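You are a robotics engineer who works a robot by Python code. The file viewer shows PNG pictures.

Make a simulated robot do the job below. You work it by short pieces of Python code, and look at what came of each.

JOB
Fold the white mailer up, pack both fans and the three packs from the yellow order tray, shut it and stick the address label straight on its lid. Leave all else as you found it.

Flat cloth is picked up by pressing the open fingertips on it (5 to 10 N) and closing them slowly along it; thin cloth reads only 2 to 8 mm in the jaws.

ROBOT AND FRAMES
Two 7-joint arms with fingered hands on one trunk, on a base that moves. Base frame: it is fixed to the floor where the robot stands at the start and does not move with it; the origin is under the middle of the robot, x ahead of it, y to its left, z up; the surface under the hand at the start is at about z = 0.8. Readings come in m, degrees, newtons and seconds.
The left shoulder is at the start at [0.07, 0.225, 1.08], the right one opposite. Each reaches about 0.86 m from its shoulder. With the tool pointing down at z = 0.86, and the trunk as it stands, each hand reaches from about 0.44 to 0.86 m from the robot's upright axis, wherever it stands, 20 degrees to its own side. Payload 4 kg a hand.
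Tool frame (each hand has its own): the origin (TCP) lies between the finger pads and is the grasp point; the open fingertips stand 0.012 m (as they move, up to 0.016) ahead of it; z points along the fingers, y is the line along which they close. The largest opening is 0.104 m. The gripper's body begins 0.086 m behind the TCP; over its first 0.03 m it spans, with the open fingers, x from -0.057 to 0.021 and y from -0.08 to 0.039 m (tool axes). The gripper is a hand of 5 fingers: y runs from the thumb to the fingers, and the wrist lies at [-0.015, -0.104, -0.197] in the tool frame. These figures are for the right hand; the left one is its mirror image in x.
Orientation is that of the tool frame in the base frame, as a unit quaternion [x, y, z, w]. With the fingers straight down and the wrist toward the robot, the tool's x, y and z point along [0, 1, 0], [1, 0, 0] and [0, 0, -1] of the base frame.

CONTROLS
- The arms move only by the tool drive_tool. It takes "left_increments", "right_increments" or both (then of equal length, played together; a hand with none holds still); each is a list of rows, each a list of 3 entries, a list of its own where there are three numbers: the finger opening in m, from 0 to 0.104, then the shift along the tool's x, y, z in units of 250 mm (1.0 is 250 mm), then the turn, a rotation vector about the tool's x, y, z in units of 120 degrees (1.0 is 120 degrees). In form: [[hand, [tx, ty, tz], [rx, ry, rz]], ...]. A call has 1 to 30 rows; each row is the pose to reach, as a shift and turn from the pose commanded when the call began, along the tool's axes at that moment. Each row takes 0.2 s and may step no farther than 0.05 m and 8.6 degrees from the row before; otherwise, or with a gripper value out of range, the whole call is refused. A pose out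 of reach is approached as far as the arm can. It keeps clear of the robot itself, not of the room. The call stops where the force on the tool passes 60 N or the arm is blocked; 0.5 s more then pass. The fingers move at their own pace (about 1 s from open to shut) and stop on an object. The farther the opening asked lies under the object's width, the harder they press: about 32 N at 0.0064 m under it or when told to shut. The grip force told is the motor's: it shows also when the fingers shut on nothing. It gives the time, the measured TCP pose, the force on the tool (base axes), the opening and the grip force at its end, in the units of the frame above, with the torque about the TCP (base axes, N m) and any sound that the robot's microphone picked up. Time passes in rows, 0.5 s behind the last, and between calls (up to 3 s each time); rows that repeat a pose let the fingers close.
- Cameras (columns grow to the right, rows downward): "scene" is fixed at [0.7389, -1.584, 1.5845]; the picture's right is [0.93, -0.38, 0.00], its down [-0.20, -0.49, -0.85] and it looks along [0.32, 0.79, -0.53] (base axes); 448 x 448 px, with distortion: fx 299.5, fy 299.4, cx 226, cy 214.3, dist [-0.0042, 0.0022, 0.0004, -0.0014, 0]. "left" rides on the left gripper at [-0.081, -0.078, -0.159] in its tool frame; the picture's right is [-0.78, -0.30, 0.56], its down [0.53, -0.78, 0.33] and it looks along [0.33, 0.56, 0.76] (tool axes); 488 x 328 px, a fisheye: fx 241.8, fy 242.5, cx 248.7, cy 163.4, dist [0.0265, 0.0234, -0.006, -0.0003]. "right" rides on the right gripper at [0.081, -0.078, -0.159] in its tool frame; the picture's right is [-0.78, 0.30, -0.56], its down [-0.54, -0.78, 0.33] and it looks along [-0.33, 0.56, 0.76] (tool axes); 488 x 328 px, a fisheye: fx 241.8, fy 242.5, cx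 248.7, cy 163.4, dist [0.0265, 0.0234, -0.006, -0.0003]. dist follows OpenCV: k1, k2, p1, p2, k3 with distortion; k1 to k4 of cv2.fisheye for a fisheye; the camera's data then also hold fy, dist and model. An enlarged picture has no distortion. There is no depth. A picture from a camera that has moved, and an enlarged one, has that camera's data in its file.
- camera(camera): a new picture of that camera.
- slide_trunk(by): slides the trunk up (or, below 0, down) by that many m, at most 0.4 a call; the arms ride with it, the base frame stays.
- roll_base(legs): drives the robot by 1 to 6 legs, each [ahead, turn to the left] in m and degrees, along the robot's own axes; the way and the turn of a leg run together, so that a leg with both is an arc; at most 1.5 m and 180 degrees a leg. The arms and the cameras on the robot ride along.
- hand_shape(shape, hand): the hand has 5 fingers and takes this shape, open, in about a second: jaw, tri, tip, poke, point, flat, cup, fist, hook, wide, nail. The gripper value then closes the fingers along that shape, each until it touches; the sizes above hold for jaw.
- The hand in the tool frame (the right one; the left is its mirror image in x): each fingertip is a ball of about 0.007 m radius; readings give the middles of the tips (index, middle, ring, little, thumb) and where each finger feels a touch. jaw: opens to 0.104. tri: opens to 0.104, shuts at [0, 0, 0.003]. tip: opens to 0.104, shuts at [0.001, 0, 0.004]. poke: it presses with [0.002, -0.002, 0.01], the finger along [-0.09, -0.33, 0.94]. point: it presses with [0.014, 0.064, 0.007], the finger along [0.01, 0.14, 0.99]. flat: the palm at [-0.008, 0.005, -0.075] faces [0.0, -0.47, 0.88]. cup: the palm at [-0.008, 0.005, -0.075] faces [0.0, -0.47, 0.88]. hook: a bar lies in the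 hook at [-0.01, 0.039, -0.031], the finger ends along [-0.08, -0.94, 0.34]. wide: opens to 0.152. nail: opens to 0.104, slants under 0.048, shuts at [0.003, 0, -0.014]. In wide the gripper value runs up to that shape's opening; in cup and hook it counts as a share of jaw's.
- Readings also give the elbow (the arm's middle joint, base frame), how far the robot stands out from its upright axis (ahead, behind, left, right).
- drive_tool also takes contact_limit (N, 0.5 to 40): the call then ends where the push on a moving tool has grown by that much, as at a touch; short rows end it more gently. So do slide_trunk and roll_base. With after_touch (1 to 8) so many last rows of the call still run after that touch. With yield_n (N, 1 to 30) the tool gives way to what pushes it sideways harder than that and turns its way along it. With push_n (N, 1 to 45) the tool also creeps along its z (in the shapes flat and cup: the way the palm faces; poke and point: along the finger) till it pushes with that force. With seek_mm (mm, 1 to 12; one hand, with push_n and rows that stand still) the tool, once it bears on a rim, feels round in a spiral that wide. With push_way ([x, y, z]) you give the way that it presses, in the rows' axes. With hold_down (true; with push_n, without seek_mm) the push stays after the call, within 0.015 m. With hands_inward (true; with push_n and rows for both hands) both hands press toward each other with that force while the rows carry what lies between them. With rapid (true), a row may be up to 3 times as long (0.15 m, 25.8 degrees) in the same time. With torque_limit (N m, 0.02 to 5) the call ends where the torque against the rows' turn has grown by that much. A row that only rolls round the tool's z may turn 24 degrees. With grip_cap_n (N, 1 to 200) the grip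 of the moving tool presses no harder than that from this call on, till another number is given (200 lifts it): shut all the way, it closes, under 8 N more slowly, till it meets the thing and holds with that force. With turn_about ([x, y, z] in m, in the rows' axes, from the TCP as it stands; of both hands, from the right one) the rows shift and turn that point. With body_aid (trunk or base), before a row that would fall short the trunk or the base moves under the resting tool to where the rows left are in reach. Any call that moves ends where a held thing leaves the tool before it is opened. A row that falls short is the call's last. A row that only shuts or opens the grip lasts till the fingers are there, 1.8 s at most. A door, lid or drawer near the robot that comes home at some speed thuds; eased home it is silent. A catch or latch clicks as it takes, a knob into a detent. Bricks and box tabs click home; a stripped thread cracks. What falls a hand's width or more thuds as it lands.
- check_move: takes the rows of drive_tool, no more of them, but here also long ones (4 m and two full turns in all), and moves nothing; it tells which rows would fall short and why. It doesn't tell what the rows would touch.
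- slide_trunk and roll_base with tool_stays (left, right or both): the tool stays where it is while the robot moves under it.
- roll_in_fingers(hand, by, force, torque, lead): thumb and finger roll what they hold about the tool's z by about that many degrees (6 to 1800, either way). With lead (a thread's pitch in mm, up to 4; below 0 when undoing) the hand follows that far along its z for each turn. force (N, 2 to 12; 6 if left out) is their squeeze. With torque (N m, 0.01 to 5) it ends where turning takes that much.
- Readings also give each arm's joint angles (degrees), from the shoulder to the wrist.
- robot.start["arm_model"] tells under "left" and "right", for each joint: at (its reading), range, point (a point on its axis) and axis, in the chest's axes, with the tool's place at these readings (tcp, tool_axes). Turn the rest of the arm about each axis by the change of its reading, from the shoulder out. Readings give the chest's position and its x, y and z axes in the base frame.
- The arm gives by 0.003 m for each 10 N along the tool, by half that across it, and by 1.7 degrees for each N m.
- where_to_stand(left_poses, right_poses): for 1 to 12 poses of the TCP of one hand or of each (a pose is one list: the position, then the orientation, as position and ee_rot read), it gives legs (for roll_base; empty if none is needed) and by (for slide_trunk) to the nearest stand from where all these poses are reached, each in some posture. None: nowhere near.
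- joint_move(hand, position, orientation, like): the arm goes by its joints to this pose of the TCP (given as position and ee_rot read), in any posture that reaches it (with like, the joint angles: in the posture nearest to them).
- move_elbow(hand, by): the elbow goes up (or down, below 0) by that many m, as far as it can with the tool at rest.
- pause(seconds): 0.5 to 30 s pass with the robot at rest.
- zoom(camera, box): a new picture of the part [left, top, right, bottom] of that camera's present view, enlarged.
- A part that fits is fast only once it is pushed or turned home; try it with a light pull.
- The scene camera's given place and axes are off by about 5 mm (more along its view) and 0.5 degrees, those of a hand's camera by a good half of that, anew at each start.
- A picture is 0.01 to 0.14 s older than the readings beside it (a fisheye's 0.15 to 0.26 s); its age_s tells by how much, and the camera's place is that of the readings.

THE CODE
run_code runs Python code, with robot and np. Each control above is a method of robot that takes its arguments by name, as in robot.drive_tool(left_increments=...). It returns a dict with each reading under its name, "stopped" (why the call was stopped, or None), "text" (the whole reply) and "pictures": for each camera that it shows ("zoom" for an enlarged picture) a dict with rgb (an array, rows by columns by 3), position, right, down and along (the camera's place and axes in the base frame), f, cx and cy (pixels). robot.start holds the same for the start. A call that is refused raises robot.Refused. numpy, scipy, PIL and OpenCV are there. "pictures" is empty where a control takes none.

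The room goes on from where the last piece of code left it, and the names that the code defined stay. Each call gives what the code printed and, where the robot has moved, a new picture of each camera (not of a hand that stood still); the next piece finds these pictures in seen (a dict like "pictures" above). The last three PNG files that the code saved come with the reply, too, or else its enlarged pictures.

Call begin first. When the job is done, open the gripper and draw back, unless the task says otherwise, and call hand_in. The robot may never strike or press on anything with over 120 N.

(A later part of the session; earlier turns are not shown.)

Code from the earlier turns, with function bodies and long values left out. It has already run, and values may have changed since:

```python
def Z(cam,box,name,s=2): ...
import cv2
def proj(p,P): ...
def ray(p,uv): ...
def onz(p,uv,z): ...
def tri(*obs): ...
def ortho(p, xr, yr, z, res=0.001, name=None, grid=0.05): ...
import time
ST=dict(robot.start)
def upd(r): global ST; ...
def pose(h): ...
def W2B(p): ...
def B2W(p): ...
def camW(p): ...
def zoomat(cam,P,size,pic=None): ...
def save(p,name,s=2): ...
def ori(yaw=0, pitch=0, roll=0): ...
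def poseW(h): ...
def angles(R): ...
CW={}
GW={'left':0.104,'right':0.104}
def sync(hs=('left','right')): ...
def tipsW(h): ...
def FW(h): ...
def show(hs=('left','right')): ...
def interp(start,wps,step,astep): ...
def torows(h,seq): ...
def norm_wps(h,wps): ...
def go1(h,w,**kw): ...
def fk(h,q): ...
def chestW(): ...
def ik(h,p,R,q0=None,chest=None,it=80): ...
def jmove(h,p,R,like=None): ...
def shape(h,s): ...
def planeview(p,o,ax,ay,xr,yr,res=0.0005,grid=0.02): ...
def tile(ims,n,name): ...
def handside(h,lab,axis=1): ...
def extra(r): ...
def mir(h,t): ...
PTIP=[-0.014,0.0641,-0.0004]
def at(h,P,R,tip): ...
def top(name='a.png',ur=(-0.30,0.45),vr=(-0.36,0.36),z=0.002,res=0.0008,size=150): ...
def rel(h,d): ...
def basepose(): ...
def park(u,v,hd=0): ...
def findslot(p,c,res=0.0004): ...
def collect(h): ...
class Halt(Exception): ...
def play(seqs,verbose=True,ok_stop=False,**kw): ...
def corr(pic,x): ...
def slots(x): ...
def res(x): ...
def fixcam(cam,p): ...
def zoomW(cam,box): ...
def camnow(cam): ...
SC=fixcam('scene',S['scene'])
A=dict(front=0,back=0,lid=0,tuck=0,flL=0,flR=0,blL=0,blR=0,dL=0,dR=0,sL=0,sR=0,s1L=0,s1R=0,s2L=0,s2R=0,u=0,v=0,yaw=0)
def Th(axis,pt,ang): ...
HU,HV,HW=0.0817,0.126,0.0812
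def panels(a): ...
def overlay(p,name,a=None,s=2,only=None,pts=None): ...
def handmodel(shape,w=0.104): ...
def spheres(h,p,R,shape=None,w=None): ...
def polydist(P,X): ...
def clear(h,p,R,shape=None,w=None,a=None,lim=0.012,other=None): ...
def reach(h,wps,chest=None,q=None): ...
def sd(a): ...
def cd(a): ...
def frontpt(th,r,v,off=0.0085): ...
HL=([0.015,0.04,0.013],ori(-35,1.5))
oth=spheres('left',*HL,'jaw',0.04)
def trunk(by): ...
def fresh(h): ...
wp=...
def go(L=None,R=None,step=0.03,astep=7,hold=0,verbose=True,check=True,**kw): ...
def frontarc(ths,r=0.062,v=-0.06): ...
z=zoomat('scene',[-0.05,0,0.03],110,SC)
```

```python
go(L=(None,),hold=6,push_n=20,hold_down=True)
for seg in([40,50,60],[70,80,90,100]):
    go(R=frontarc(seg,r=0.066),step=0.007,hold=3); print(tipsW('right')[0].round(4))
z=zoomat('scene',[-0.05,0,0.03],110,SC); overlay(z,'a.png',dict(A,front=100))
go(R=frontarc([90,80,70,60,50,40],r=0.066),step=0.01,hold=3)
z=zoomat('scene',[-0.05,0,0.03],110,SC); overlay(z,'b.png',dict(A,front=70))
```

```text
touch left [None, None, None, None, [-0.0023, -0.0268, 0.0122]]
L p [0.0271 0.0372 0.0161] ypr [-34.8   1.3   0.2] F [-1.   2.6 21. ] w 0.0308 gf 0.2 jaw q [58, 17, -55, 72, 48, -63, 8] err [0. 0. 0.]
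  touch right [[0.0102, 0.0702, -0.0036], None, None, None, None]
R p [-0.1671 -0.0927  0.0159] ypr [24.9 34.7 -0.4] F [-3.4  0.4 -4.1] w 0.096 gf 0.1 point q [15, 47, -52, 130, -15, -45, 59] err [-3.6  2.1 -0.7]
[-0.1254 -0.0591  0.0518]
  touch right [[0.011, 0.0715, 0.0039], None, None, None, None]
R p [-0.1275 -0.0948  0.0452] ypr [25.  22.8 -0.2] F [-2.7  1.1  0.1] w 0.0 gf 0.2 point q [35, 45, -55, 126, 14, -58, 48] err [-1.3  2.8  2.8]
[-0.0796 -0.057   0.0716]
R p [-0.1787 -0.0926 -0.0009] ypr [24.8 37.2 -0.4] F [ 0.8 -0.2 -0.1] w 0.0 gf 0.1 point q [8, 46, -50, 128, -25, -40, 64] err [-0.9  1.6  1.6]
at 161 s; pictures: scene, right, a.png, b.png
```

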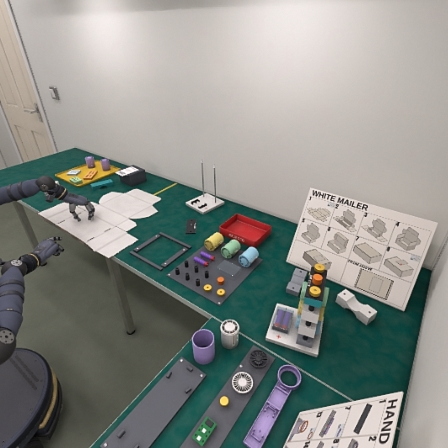

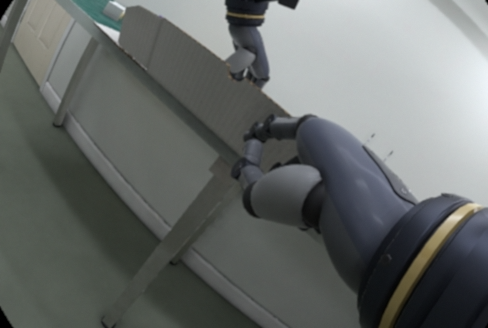

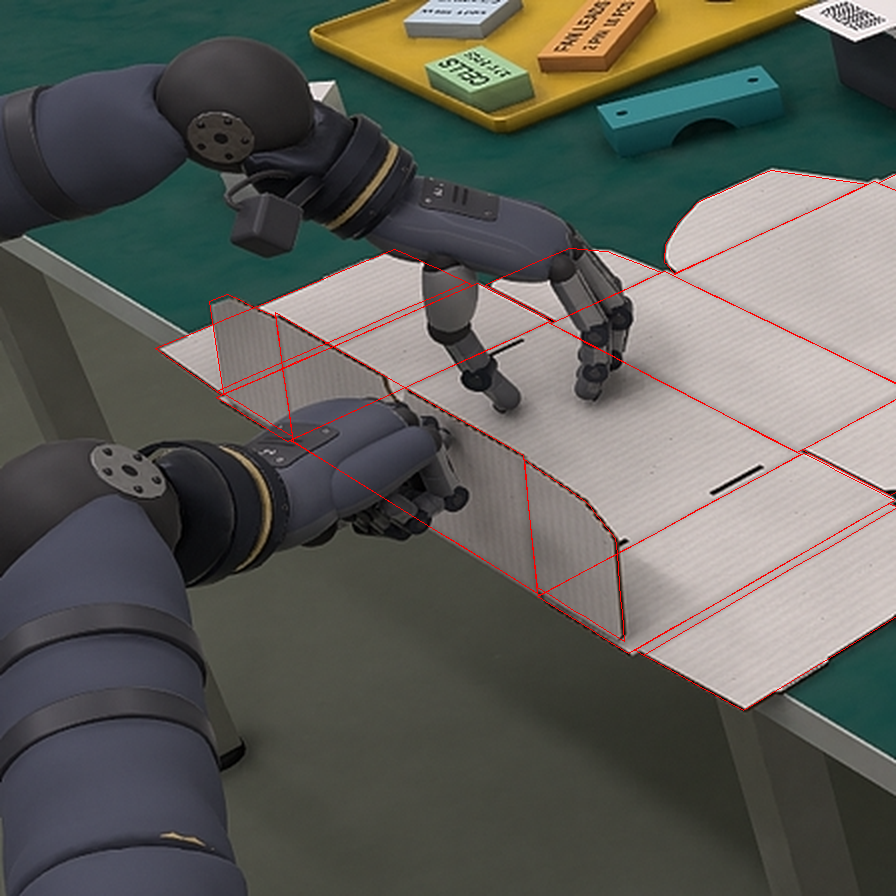

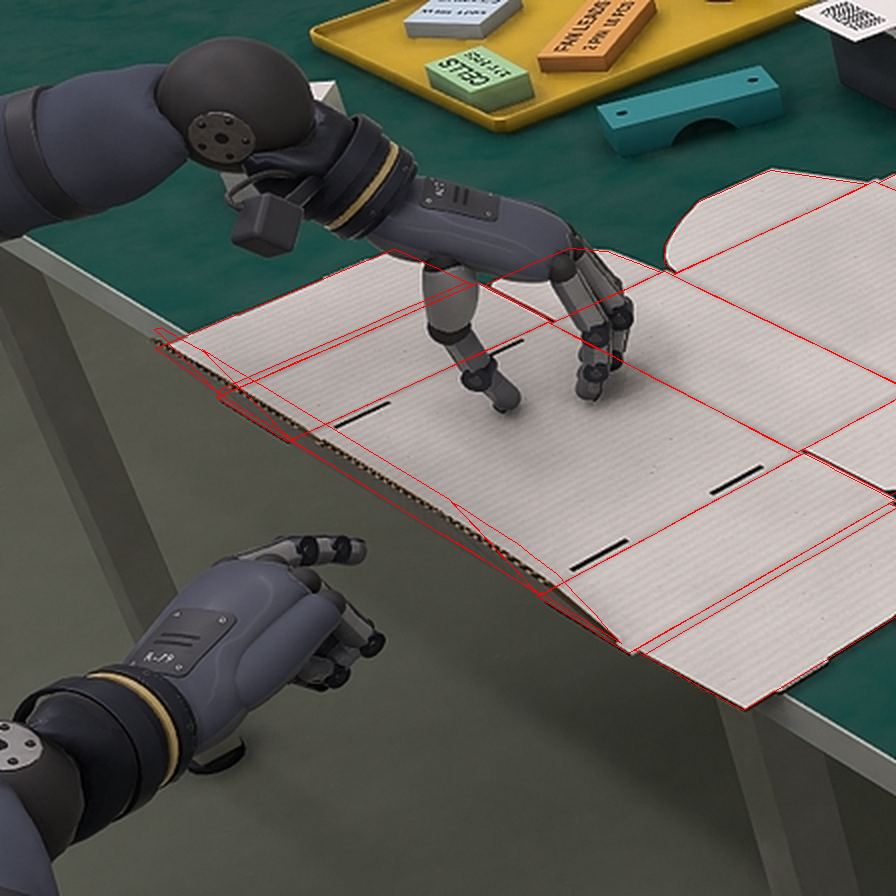

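```python
from scipy import ndimage as ndi
def edgescore(pics,a,names):
    P=panels(a); sc=0
    for p in pics:
        if 'g' not in p:
            g=p['rgb'].astype(np.float32); p['g']=[np.stack([ndi.gaussian_filter(g[...,c],0.9,order=o) for c in range(3)],-1) for o in((0,1),(1,0))]
        H,Wd=p['rgb'].shape[:2]
        for n in names:
            Q=P[n]
            for i in range(len(Q)):
                a0,b0=Q[i],Q[(i+1)%len(Q)]; k=int(np.linalg.norm(b0-a0)/0.004)+2; seg=np.linspace(a0,b0,k)
                if (((seg-p['position'])@p['along'])<0.02).any(): continue
                uv=proj(p,seg); t=np.gradient(uv,axis=0); t/=np.linalg.norm(t,axis=1,keepdims=True)+1e-9
                ok=(uv[:,0]>1)&(uv[:,0]<Wd-2)&(uv[:,1]>1)&(uv[:,1]<H-2)
                if not ok.any(): continue
                c=uv[ok].astype(np.float32); t=t[ok]
                gx=cv2.remap(p['g'][0],c[:,:1],c[:,1:],cv2.INTER_LINEAR)[:,0]; gy=cv2.remap(p['g'][1],c[:,:1],c[:,1:],cv2.INTER_LINEAR)[:,0]
                gn=np.abs(gx*t[:,1:2]-gy*t[:,0:1]).mean(1); gt=np.abs(gx*t[:,0:1]+gy*t[:,1:2]).mean(1)
                sc+=np.sqrt(np.clip(gn-gt,0,25)).sum()
    return sc
KIDS=dict(front=['front','flL','flR'],back=['back','blL','blR'],lid=['lid','dL','dR'],u=['floor','sL','sR','inL','inR','front','back'])
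KIDS['v']=KIDS['yaw']=KIDS['u']
for n in 'LR': KIDS['s'+n]=['s'+n]; KIDS['s1'+n]=KIDS['s2'+n]=['in'+n]
def fit(pics,key,lo,hi,st=1,names=None,tie=None):
    xs=np.arange(lo,hi+st/2,st); sc=np.array([edgescore(pics,{**A,key:x,**({tie:x} if tie else {})},names or KIDS.get(key,[key])) for x in xs])
    i=sc.argmax(); pk=[j for j in range(1,len(xs)-1) if sc[j]>sc[j-1] and sc[j]>=sc[j+1]]; pk=sorted(pk,key=lambda j:-sc[j])[:3]
    print(key,[(round(float(xs[j]),4),round(sc[j])) for j in pk],'med',round(np.median(sc))); A[key]=float(xs[i])
    if tie: A[tie]=A[key]
    return A[key]
pics=[zoomat('scene',[-0.05,0,0.03],110,SC),camnow('left'),camnow('right')]; fit(pics,'front',40,100)
for th in(120,128,135): print(th,clear('left',*poseW('left'),a=dict(A,front=th)))
go(R=frontarc([60,75,90,100,110,120,128],r=0.064),step=0.008,hold=5); print(tipsW('right')[0].round(4))
pics=[zoomat('scene',[-0.05,0,0.03],110,SC),camnow('left'),camnow('right')]; fit(pics,'front',100,150); overlay(pics[0],'a.png')
go(R=frontarc([110,95,80,65,50],r=0.066),step=0.01,hold=3)
pics=[zoomat('scene',[-0.05,0,0.03],110,SC),camnow('left'),camnow('right')]; fit(pics,'front',60,120); overlay(pics[0],'b.png')
```

```text
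front [(65.0, 1614), (58.0, 928), (89.0, 865)] med 774
120 {'floor': ('thumb2', 3), 'table': ('thumb2', 5)}
128 {'floor': ('thumb2', 3), 'table': ('thumb2', 5)}
135 {'floor': ('thumb2', 3), 'front': ('thumb0', 7), 'table': ('thumb2', 5)}
  touch right [[0.0101, 0.0712, 0.0053], None, None, None, None]
R p [-0.1016 -0.0967  0.0405] ypr [25.  15.9 -0.2] F [-2.8 -0.3  1.2] w 0.0 gf 0.1 point q [42, 42, -57, 119, 25, -62, 43] err [-2.6  2.   1.5]
[-0.052  -0.0577  0.0576]
front [(128.0, 1958), (125.0, 1812), (109.0, 1160)] med 1148
R p [-0.1721 -0.0935  0.0064] ypr [24.7 36.2 -0.1] F [-0.6 -0.3  0.4] w 0.0 gf 0.0 point q [12, 47, -51, 129, -21, -42, 62] err [-0.7  1.  -1.3]
front [(88.0, 1960), (86.0, 1691), (74.0, 1129)] med 1089
at 168 s; pictures: scene, right, a.png, b.png
```

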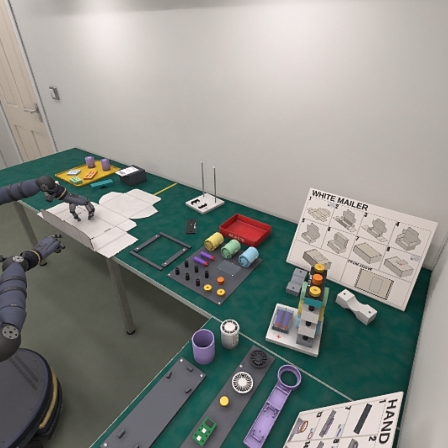

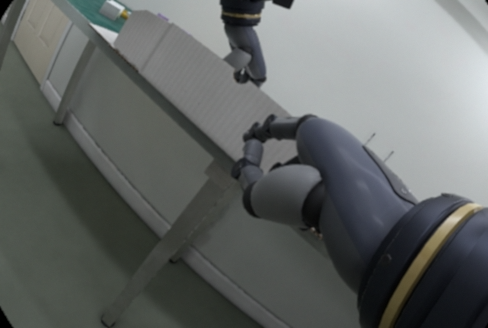

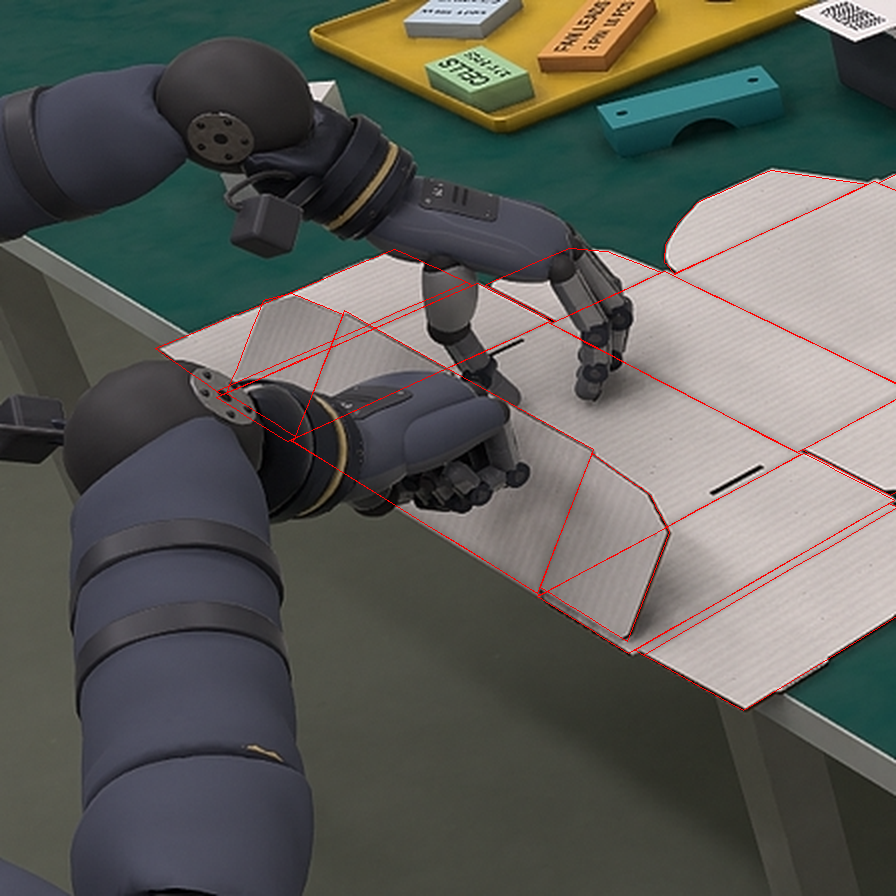

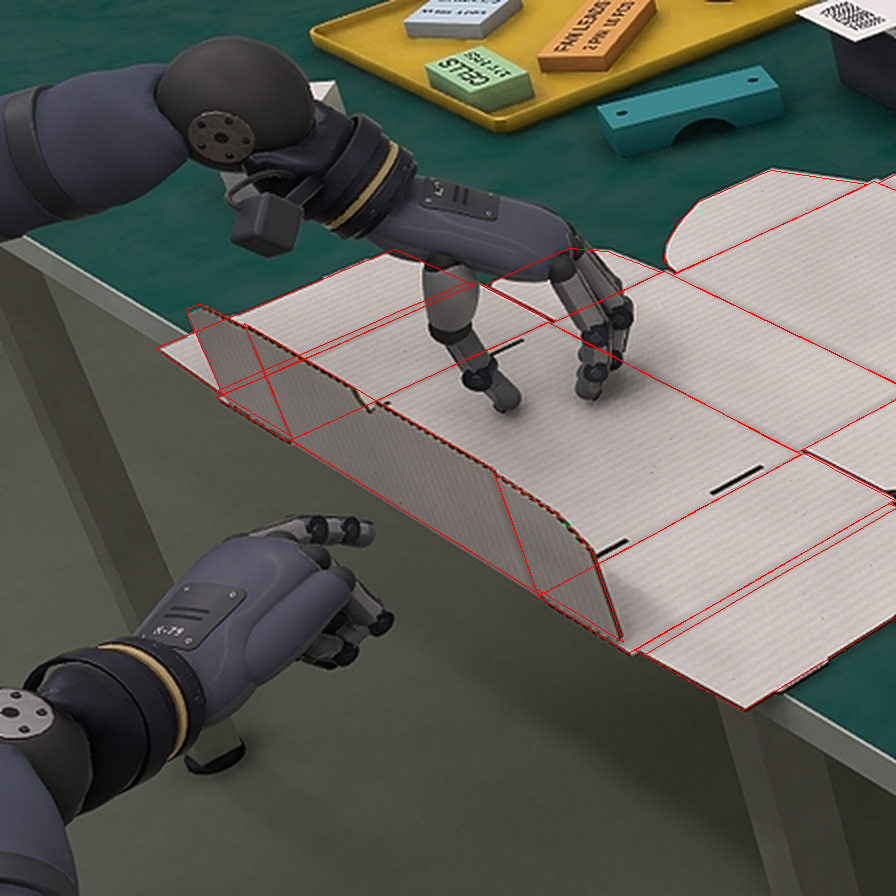

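```python
def allpics(c=(0,0,0.04),size=110): return [zoomat('scene',c,size,SC),camnow('left'),camnow('right')]
upd(robot.pause(seconds=20)); pics=allpics(); fit(pics,'front',75,100,0.5)
go(R=frontarc([65,80,90,100,110,120,128,131.5],r=0.064),step=0.008,hold=5); print(tipsW('right')[0].round(4))
pics=allpics(); fit(pics,'front',120,150,0.5)
go(R=frontarc([110,95,80,65,50],r=0.066),step=0.01,hold=3)
pics=allpics(); fit(pics,'front',75,110,0.5)
```

```text
front [(88.0, 1951), (86.5, 1820)] med 1183
  touch right [[0.0104, 0.0713, 0.0031], None, None, None, None]
R p [-0.0975 -0.0965  0.0387] ypr [24.9 15.4 -0.2] F [-3.2  0.9  1.3] w 0.0 gf 0.0 point q [43, 42, -58, 118, 26, -61, 43] err [-1.8  2.3  1.3]
[-0.0474 -0.058   0.0552]
front [(132.0, 1736), (130.5, 1704), (128.5, 1692)] med 1152
R p [-0.1711 -0.0934  0.0072] ypr [24.9 36.1 -0.4] F [ 0.4  0.  -0.2] w 0.0 gf 0.0 point q [14, 47, -53, 129, -21, -43, 63] err [ 0.3  1.1 -0.5]
front [(96.0, 1791), (94.0, 1732), (88.0, 1288)] med 1064
at 196 s; pictures: scene, 159_zoom.png, 163_zoom.png, 167_zoom.png
```

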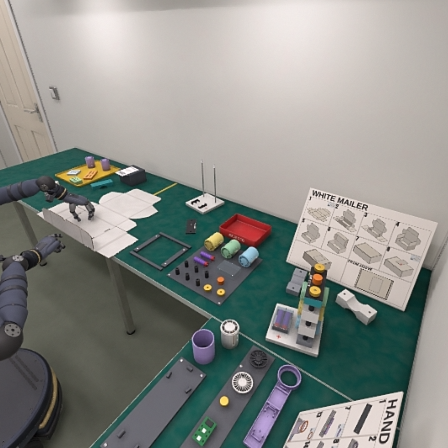

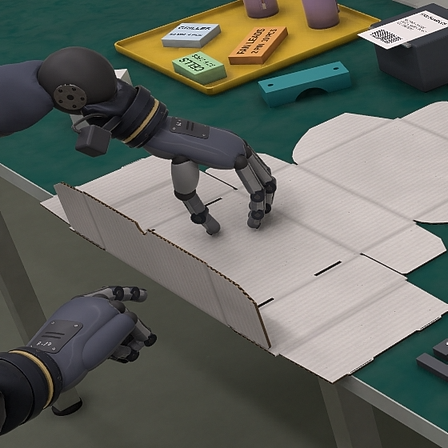

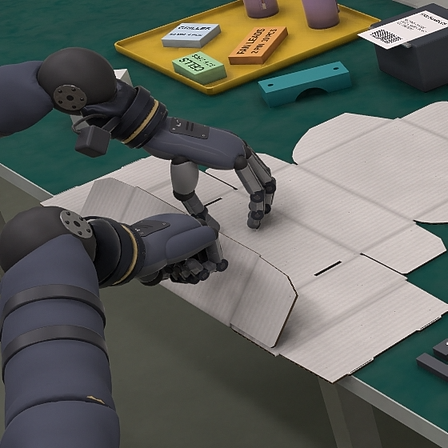

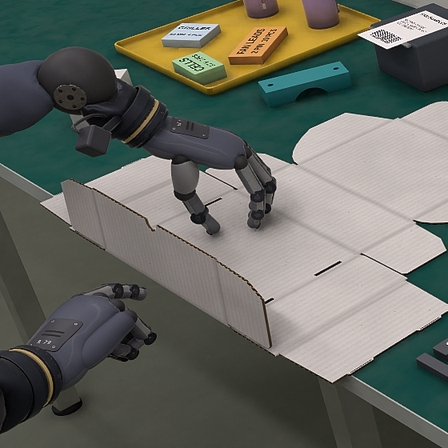

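```python
A['front']=95
def frames(a):
    B=Th([0,0,1],[0,0],a['yaw']); B[:2,3]+=[a['u'],a['v']]; T={'floor':B}
    T['front']=F=B@Th([0,1,0],[-HU,0],a['front']); T['back']=K=B@Th([0,-1,0],[HU,0],a['back']); u1=HU+HW
    T['lid']=Ld=K@Th([0,-1,0],[u1,0],a['lid']); T['tuck']=Ld@Th([0,-1,0],[u1+.16,0],a['tuck'])
    for n,s in(('L',1),('R',-1)):
        T['fl'+n]=F@Th([s,0,0],[0,s*.123],a['fl'+n]); T['bl'+n]=K@Th([s,0,0],[0,s*.123],a['bl'+n]); T['d'+n]=Ld@Th([s,0,0],[0,s*.115],a['d'+n])
        T['s'+n]=T0=B@Th([s,0,0],[0,s*HV],a['s'+n]); T['sp'+n]=T1=T0@Th([s,0,0],[0,s*.207],a['s1'+n]); T['in'+n]=T1@Th([s,0,0],[0,s*.214],a['s2'+n])
    return T
def onpanel(name,u,v,off=-0.0085,**kw):
    return (frames({**A,**kw})[name]@np.array([u,v,0.0008+off,1]))[:3]
def plan(h,items,shape=None,w=None,other=True,lim=0.012):
    # items: (label,(p,R),angles dict)
    o='left' if h=='right' else 'right'; oth=spheres(o,*poseW(o)) if other is True else other
    rs=reach(h,[x[1] for x in items])
    for (lab,pr,kw),(q,e) in zip(items,rs): print(lab,q,e if e else '',clear(h,pr[0],pr[1],shape,w,{**A,**kw},lim,oth))
    return [x[1] for x in items]
def earF(h,phs,r=0.06,ht=0.05):
    s=1 if h=='left' else -1; n='fl'+h[0].upper(); out=[]
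    for ph in phs:
        fr=A['front'] if ph<30 else 92
        R=ori(-s*np.interp(ph,[0,45,90,130],[15,35,58,72]),np.interp(ph,[0,130],[20,15]))
        out.append((ph,at(h,onpanel(n,-HU-ht,s*(.123+r),front=fr,**{n:ph}),R,PTIP),{n:max(ph,0),'front':fr}))
    return out
wp=plan('right',earF('right',[-20,0,20,40,60,80,100,115,128]))
```

```text
-20 [25, 64, -49, 133, 13, -53, 59]  {}
0 [27, 63, -49, 129, 15, -51, 57]  {'flR': ('index2', 1)}
20 [34, 65, -53, 121, 30, -39, 43]  {'flR': ('index2', 2)}
40 [45, 65, -61, 112, 51, -31, 22]  {'flR': ('index2', 2)}
60 [55, 62, -69, 102, 78, -29, -8]  {'flR': ('index2', 2)}
80 [58, 56, -68, 92, 99, -36, -34]  {'flR': ('index2', 2)}
100 [59, 50, -67, 84, 107, -44, -47]  {'flR': ('index2', 1)}
115 [60, 46, -66, 80, 109, -49, -52]  {'flR': ('index2', 1)}
128 [61, 44, -66, 77, 111, -53, -56]  {'flR': ('index2', 1)}
at 196 s; pictures: none, as the robot has not moved
```

```python
go(R=[at('right',[-0.14,-0.10,0.045],ori(18,25),PTIP),wp[0]],hold=1); fresh('right')
go(R=wp[:5],step=0.008,hold=2); print(tipsW('right')[0].round(4))
go(R=wp[5:],step=0.008,hold=6); print(tipsW('right')[0].round(4))
pics=allpics(); A['flR']=128; fit(pics,'front',80,100,1,names=['front','flL']); fit(pics,'flR',100,150); overlay(pics[1],'a.png')
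go(R=wp[::-1][1:6],step=0.012,hold=2)
pics=allpics(); fit(pics,'front',80,100,1,names=['front','flL']); fit(pics,'flR',60,120); overlay(pics[1],'b.png'); overlay(pics[0],'c.png')
```

```text
R p [-0.1606 -0.2048  0.0308] ypr [14.5 20.1 -0. ] F [-0.3 -0.1 -0.4] w 0.0 gf 0.1 point q [22, 63, -47, 133, 12, -54, 59] err [-0.4  0.8  0. ]
  touch right [[0.0126, 0.0773, 0.0012], None, None, None, None]
R p [-0.0699 -0.2123  0.0319] ypr [43.3 18.4 -0.2] F [-5.4 -2.3  2.9] w 0.0 gf 0.0 point q [51, 62, -64, 104, 78, -30, -9] err [-2.3 -0.3  2.7]
[-0.0326 -0.156   0.0568]
  touch right [[0.0102, 0.0708, 0.0039], None, None, None, None]
R p [-0.0356 -0.1551  0.0326] ypr [71.8 15.2  0.1] F [-2.   2.2  2.1] w 0.0 gf 0.0 point q [58, 43, -61, 78, 107, -55, -55] err [-1.5  0.7  0.7]
[-0.0298 -0.0899  0.0509]
front [(95.0, 477), (85.0, 447), (90.0, 433)] med 436
flR [(118.0, 186), (111.0, 176), (129.0, 163)] med 147
  touch right [[0.0115, 0.0664, 0.0064], None, None, None, None]
R p [-0.093  -0.2193  0.0298] ypr [33.1 18.5  0.1] F [-2.4 -1.3  0.8] w 0.0961 gf 0.0 point q [45, 66, -62, 113, 51, -31, 22] err [-1.7 -0.3  0.8]
front [(94.0, 373), (96.0, 368), (90.0, 354)] med 340
flR [(66.0, 220), (62.0, 214), (70.0, 174)] med 139
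at 208 s; pictures: scene, right, a.png, b.png, c.png
```

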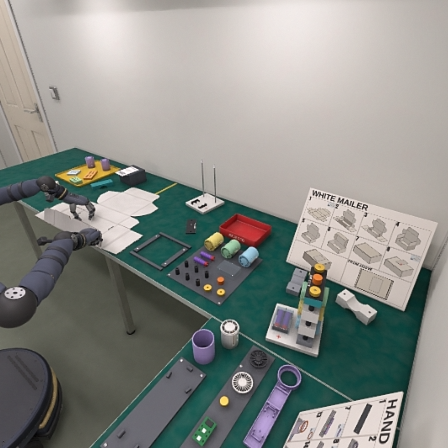

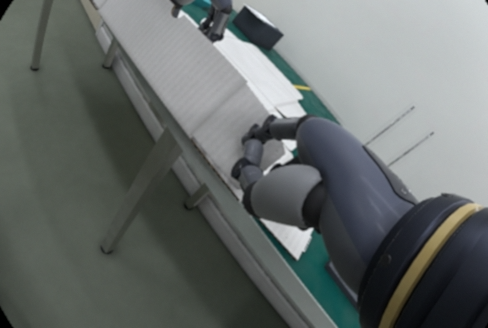

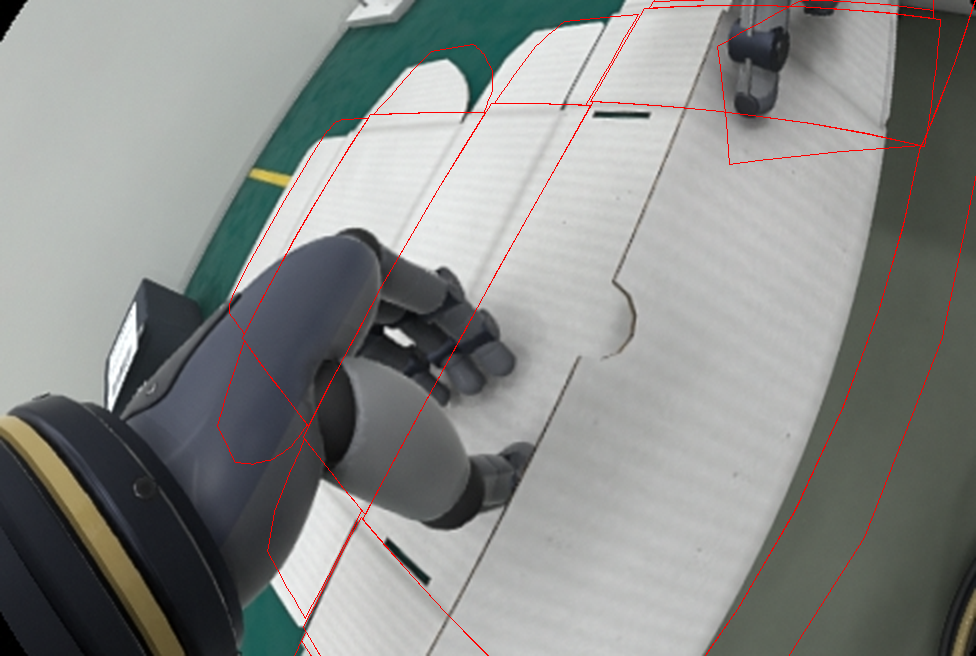

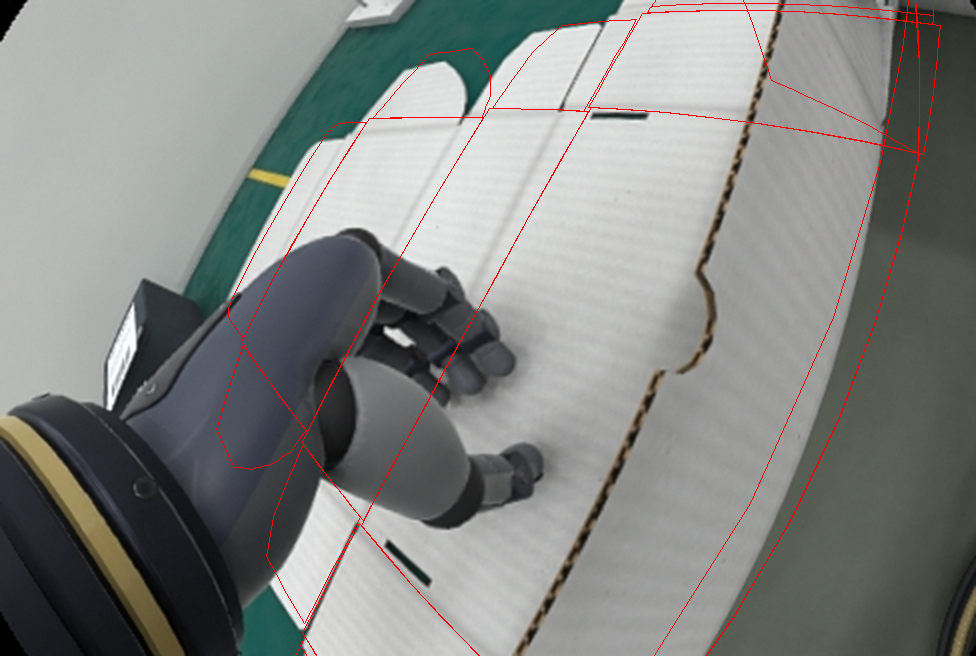

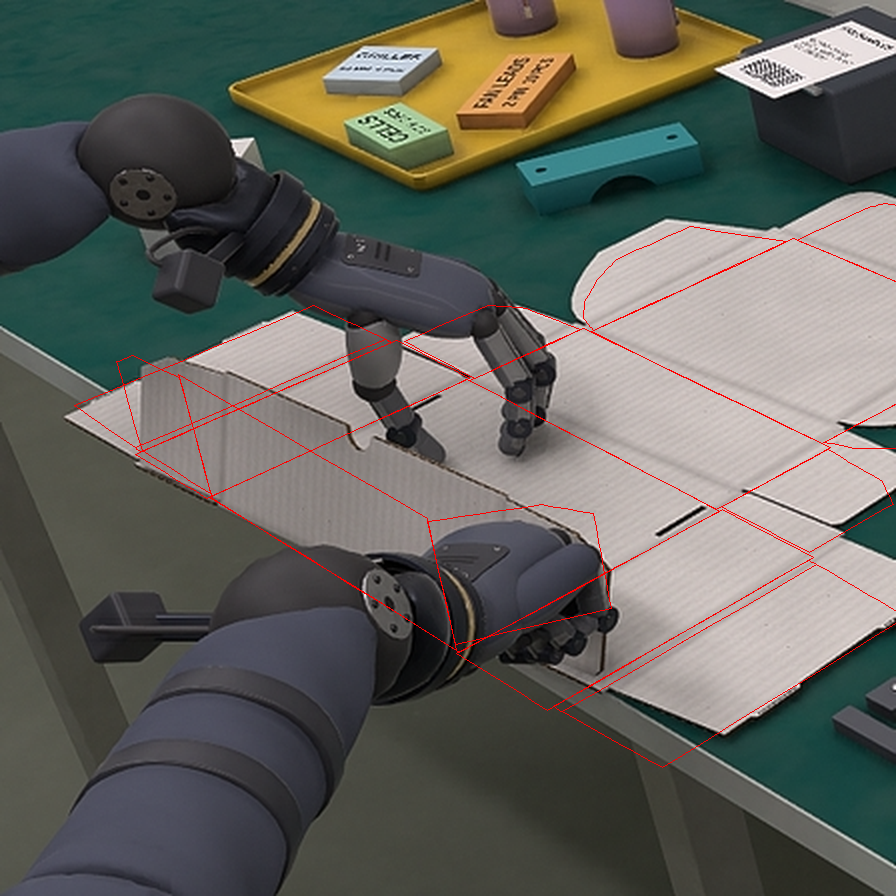

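```python
go(R=[wp[2],wp[1],wp[0]],step=0.012,hold=1)
go(R=[([-0.12,-0.22,0.14],ori(15,-10))],hold=2); sync('right')
pics=allpics()
from scipy.optimize import minimize
def fitpose(pics,names=('floor','sL','sR','inL','inR','back','lid','blL','blR','dL','dR','tuck'),rng=(0.03,0.03,14),piv=None):
    best=[]
    rs=np.random.RandomState(0); x0=np.array([A['u'],A['v'],A['yaw']])
    blur=[]
    for p in pics:
        q=dict(p); g=p['rgb'].astype(np.float32); q['g']=[3*np.stack([ndi.gaussian_filter(g[...,c],3,order=o) for c in range(3)],-1) for o in((0,1),(1,0))]; blur.append(q)
    f=lambda x,pp:-edgescore(pp,{**A,'u':x[0],'v':x[1],'yaw':x[2]},names)
    c=[x0]+[x0+rs.uniform(-1,1,3)*rng for i in range(150)]; c.sort(key=lambda x:f(x,blur))
    for x in c[:3]:
        r=minimize(f,x,args=(blur,),method='Nelder-Mead',options=dict(initial_simplex=[x,x+[.005,0,0],x+[0,.005,0],x+[0,0,2]],maxfev=70)); x=r.x
        r=minimize(f,x,args=(pics,),method='Nelder-Mead',options=dict(initial_simplex=[x,x+[.001,0,0],x+[0,.001,0],x+[0,0,.4]],maxfev=50)); best.append((r.fun,r.x))
    best.sort(key=lambda b:b[0]); print([(round(b[0]),b[1].round(4)) for b in best]); A['u'],A['v'],A['yaw']=map(float,best[0][1])
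A.update(u=0.004,v=-0.003,yaw=9,flR=10)
t=time.time(); fitpose(pics,rng=(0.012,0.012,4)); print(time.time()-t)
fit(pics,'front',80,130,1,names=['front','flL']); fit(pics,'flR',-10,90)
overlay(pics[1],'a.png'); overlay(pics[2],'b.png'); overlay(pics[0],'c.png')
```

```text
R p [-0.1609 -0.2055  0.0319] ypr [15.1 19.8 -0. ] F [-0.4  0.1  0.4] w 0.0 gf 0.0 point q [28, 66, -53, 133, 12, -54, 62] err [-0.8  0.   1.1]
R p [-0.1229 -0.2189  0.1421] ypr [ 15.1 -10.2   0. ] F [-0.6  0.3  0. ] w 0.0 gf 0.1 point q [64, 51, -51, 113, 65, -92, 36] err [-2.9  1.1  2.1]
[(-6624, array([ 9.6000e-03, -2.4000e-03,  4.3622e+00])), (-6617, array([ 9.5000e-03, -2.7000e-03,  4.3893e+00])), (-6606, array([ 9.9000e-03, -2.8000e-03,  4.4746e+00]))]
8.473314762115479
front [(104.0, 858), (102.0, 827), (85.0, 646)] med 550
flR [(2.0, 393), (-1.0, 379), (-6.0, 324)] med 139
at 212 s; pictures: scene, right, a.png, b.png, c.png
```

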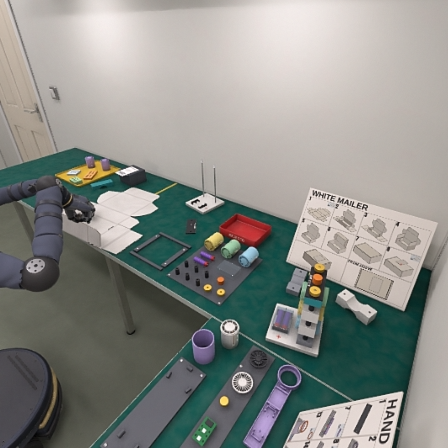

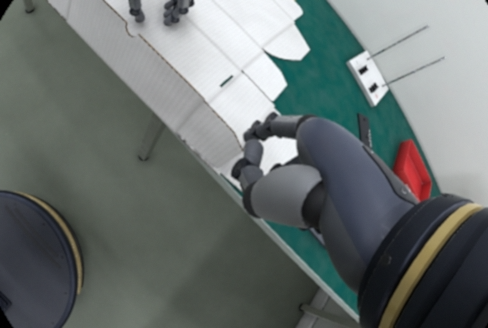

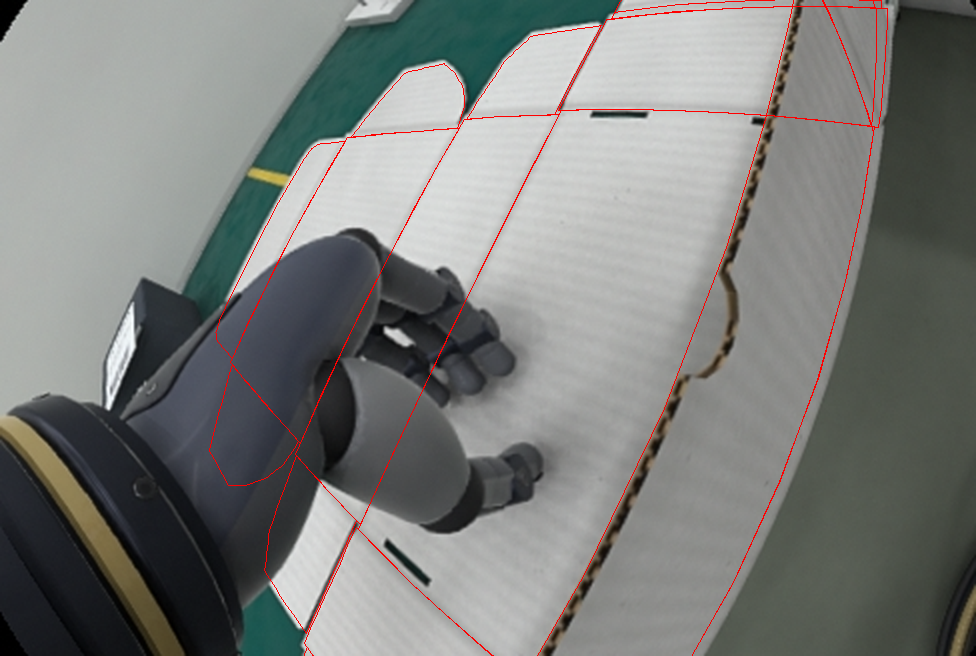

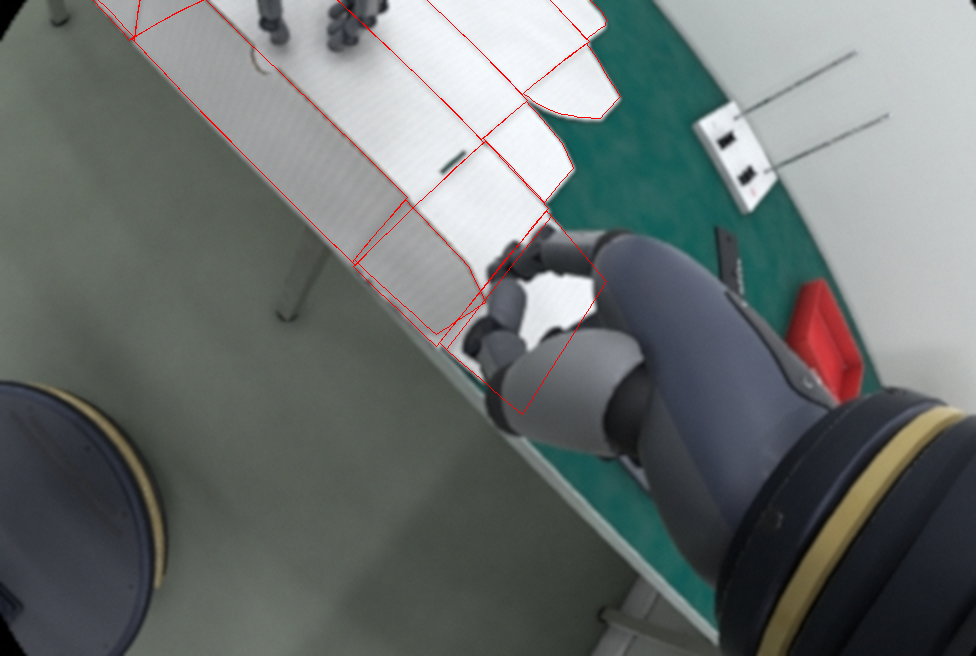

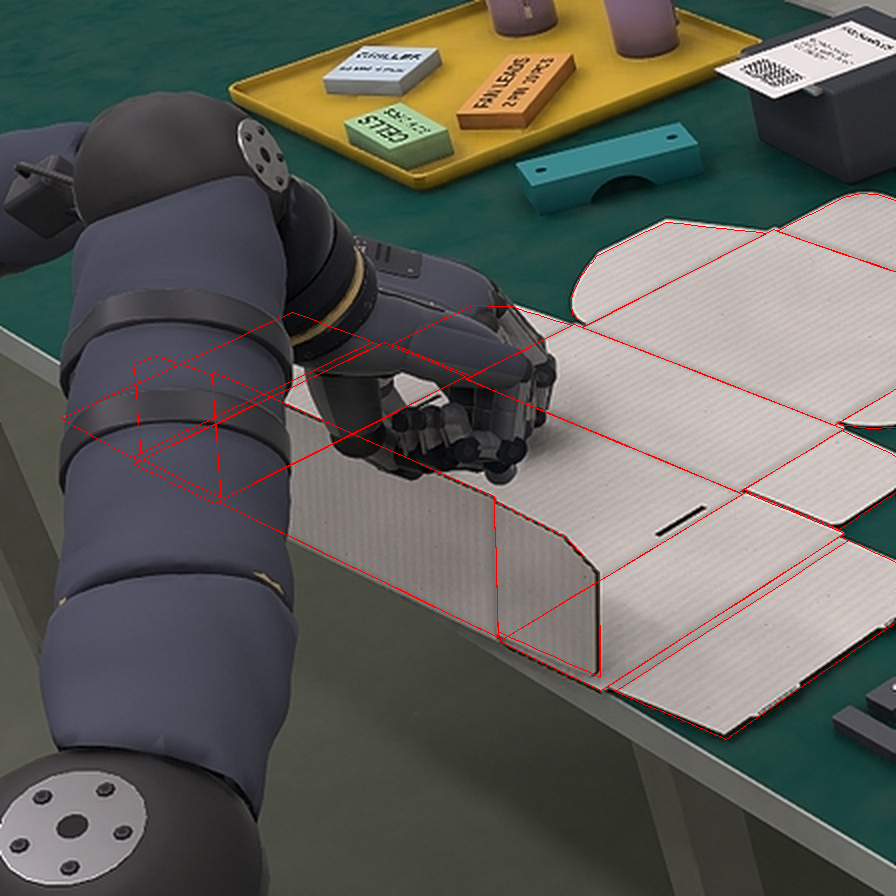

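```python
go(L=[rel('left',[0,0,0.02]),([0.02,0.08,0.10],None),([0.02,0.24,0.09],ori(0,-12))],verbose=False)
shape('left','point'); sync()
RL=RR=ori(0,-12)
eL=onpanel('inL',0.079,0.235,0); eR=onpanel('inR',0.079,-0.235,0); print(eL,eR)
pL=np.array([eL[0]+0.016,eL[1],0]); pR=np.array([eR[0]+0.016,eR[1],0])
go(L=at('left',pL+[0,0,0.07],RL,PTIP),R=[([0.0,-0.24,0.14],RR),at('right',pR+[0,0,0.07],RR,PTIP)],hold=1); sync()
go(L=at('left',pL+[0,0,0.016],RL,PTIP),R=at('right',pR+[0,0,0.016],RR,PTIP),step=0.015,hold=2); sync()
go(L=rel('left',[0,0,0.0045-tipsW('left')[0,2]]),R=rel('right',[0,0,0.0052-tipsW('right')[0,2]]),step=0.003,hold=2)
print(tipsW('left')[0].round(4),tipsW('right')[0].round(4))
tu=-0.010+0.079+0.004
go(L=rel('left',[tu-tipsW('left')[0,0]-0.001,0,0]),R=rel('right',[tu-tipsW('right')[0,0]-0.001,0,0]),step=0.004,hold=2)
print(tipsW('left')[0].round(4),tipsW('right')[0].round(4))
go(L=[rel('left',[0.005,0,0.02]),([0.0,0.24,0.15],ori(-15,-12))],R=[rel('right',[0.005,0,0.02]),([0.0,-0.26,0.15],ori(15,-12))],hold=2); sync()
pics=allpics(); A.update(u=-0.01,v=0,yaw=0); fitpose(pics,rng=(0.008,0.008,2)); fit(pics,'front',80,130,1,names=['front','flL','flR'])
overlay(pics[1],'a.png'); overlay(pics[2],'b.png')
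```

```text
[0.07051189 0.23796932 0.0008    ] [ 0.10626094 -0.23066914  0.0008    ]
L p [0.0248 0.2523 0.0828] ypr [  0.1 -11.8   0.2] F [-0.5  0.3  0.1] w 0.0001 gf 0.1 point q [64, 33, -48, 75, 49, -86, 27] err [ 1.1  0.4 -0.1]
R p [ 0.06   -0.2459  0.0826] ypr [ -0.  -11.8   0.3] F [-0.8  0.3 -0.4] w 0.0 gf 0.1 point q [71, 30, -56, 63, 54, -80, 25] err [ 0.5 -1.3 -0.3]
L p [0.0219 0.2514 0.0278] ypr [ -0.4 -12.   -0.1] F [ 0.3 -0.3  0.6] w 0.0001 gf 0.0 point q [59, 33, -49, 73, 47, -80, 26] err [-1.8 -0.5 -1.1]
R p [ 0.0592 -0.2444  0.0289] ypr [  0.1 -12.3  -0.1] F [-0.5  0.8  0.2] w 0.0 gf 0.1 point q [67, 29, -58, 61, 52, -74, 26] err [-0.3  0.3 -0. ]
  touch right [[0.0121, 0.0694, 0.0049], None, None, None, None]
L p [0.0218 0.2527 0.0192] ypr [ -0.4 -12.   -0.1] F [-0.6 -0.1  0.6] w 0.096 gf 0.1 point q [58, 33, -49, 73, 47, -79, 26] err [-0.1  1.3  1. ]
R p [ 0.058  -0.2437  0.0187] ypr [  0.1 -12.2  -0. ] F [0.3 0.1 2.2] w 0.0 gf 0.0 point q [66, 29, -58, 61, 52, -73, 26] err [-1.2  0.7  1. ]
[0.0827 0.2384 0.0072] [ 0.1191 -0.2291  0.0055]
  touch left [[-0.0139, 0.0611, 0.0051], None, None, None, None]
  touch right [[0.0122, 0.0645, 0.0062], None, None, None, None]
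L p [0.0101 0.2534 0.0198] ypr [ -0.4 -12.   -0.1] F [ 0.8 -0.4  0. ] w 0.096 gf 0.0 point q [57, 34, -49, 76, 47, -80, 28] err [-1.1  1.9  1.6]
R p [ 0.0097 -0.2441  0.0199] ypr [  0.  -11.7  -0.2] F [ 1.5 -1.3  4.8] w 0.0959 gf 0.0 point q [61, 37, -57, 78, 51, -77, 33] err [-2.4  0.3  2.2]
[0.0713 0.2394 0.0071] [ 0.0694 -0.2294  0.007 ]
L p [-0.001   0.2405  0.153 ] ypr [-14.8 -12.3   0.2] F [-1.   0.4  0.1] w 0.096 gf 0.1 point q [69, 35, -46, 79, 58, -92, 15] err [-1.   0.5  3. ]
R p [-0.003  -0.2595  0.1493] ypr [ 14.8 -12.   -0. ] F [-0.4  0.3 -0.3] w 0.0959 gf 0.0 point q [72, 41, -54, 81, 64, -88, 17] err [-3.   0.5 -0.7]
[(-7660, array([-0.0107,  0.004 , -0.2304])), (-7652, array([-0.0108,  0.0044, -0.2   ])), (-7643, array([-0.0107,  0.004 , -0.2423]))]
front [(104.0, 1635), (95.0, 1619), (129.0, 1102)] med 956
at 227 s; pictures: scene, right, left, a.png, b.png
```

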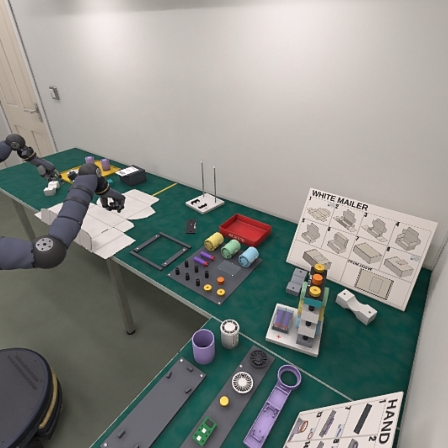

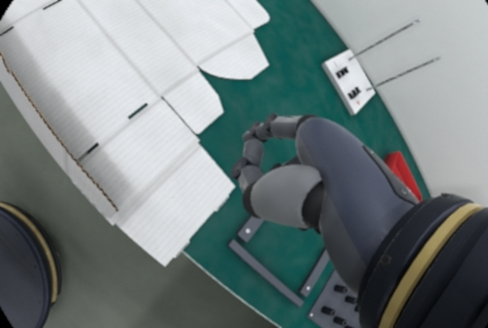

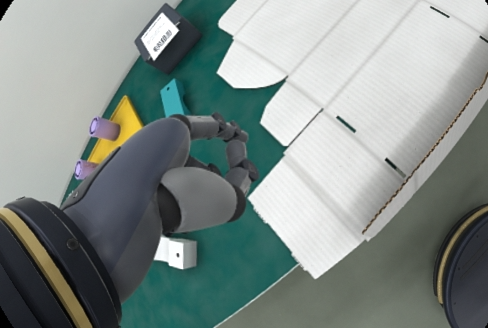

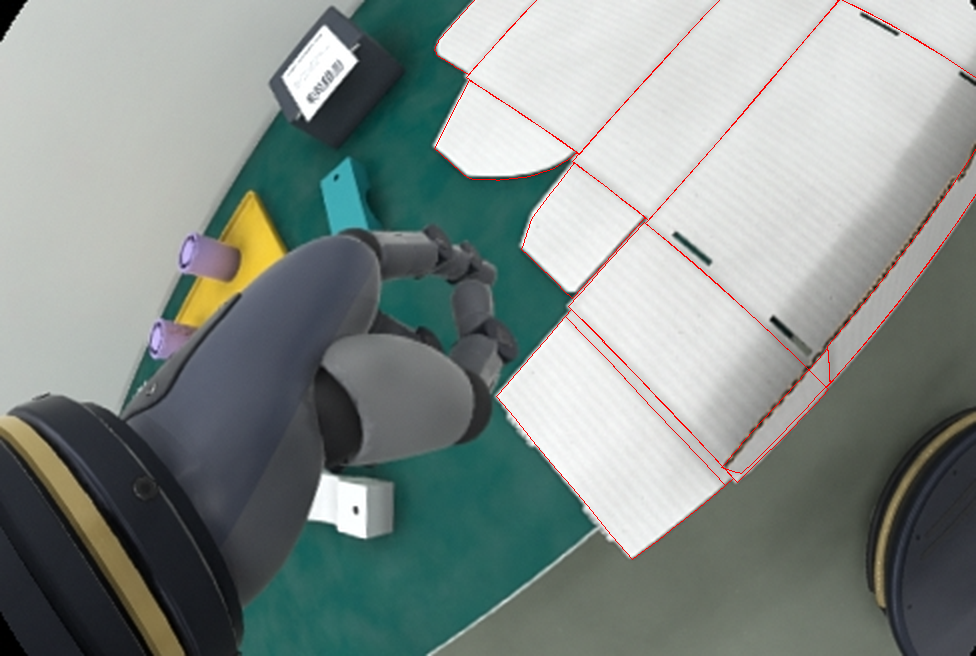

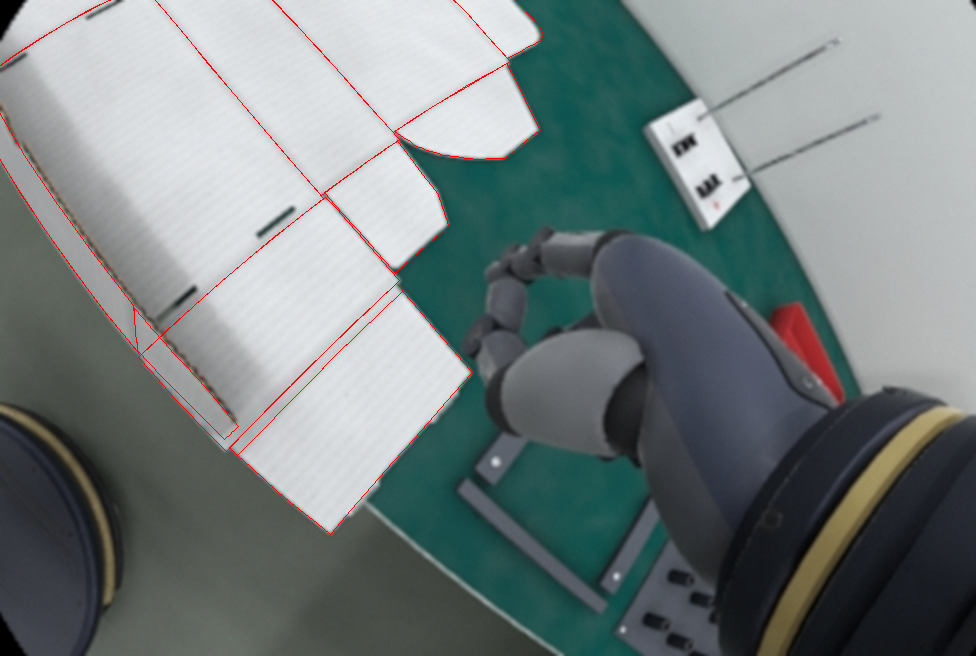

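```python
def hold(h,uv,yaw,w=0.104,force=22,pitch=1.5,roll=0,via=0.13):
    R=ori(yaw,pitch,roll); P=np.array([uv[0],uv[1],0.0])
    if ST[h+'_shape']!='jaw': shape(h,'jaw'); sync(h)
    go1(h,[(P+[0,0,via],R,w)],hold=1,verbose=False); sync(h)
    go1(h,[(P+[0,0,0.024],R)],step=0.02,hold=1,verbose=False); sync(h)
    go1(h,[(P+[0,0,0.0145],R)],step=0.004,verbose=False)
    go1(h,(None,),hold=6,push_n=force,hold_down=True); print(tipsW(h).round(3).tolist())
print(clear('left',[0.008,0.055,0.014],ori(-35,1.5),'jaw',0.104),reach('left',[([0.008,0.055,0.014],ori(-35,1.5))]))
hold('left',(0.008,0.055),-35)
def unb(ths,r=0.066,v=-0.06): return [(t,at('right',onpanel('front',-HU-r,v,0.0085,front=t),ori(20,-8),PTIP),{'front':min(t,A['front'])}) for t in ths]
wp=plan('right',unb([112,104,90,75,60,55]))
```

```text
{'floor': ('thumb2', 1), 'back': ('middle2', 6), 'table': ('thumb2', 2)} [([55, 21, -54, 80, 48, -64, 9], 0.0)]
  touch left [None, [0.0081, 0.0621, 0.0119], None, None, [-0.0017, -0.0649, 0.0073]]
L p [0.0105 0.0545 0.0117] ypr [-35.3   2.3   0.6] F [-4.2  5.2 22.6] w 0.0946 gf 0.0 jaw q [55, 21, -53, 79, 47, -63, 8] err [0. 0. 0.]
[[0.055, 0.016, 0.011], [0.065, 0.029, 0.01], [0.076, 0.041, 0.014], [0.081, 0.057, 0.034], [-0.039, 0.09, 0.009]]
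112 [61, 34, -62, 109, 50, -86, 44]  {'front': ('index1', 2)}
104 [61, 34, -62, 111, 50, -87, 45]  {'front': ('index1', -6)}
90 [60, 35, -62, 114, 50, -89, 47]  {'front': ('index1', -2)}
75 [60, 36, -62, 118, 49, -90, 49]  {'front': ('index2', 0)}
60 [58, 37, -62, 121, 48, -91, 51]  {'front': ('index2', 0)}
55 [58, 37, -63, 122, 48, -91, 52]  {'front': ('index2', 0)}
at 237 s; pictures: scene, left
```

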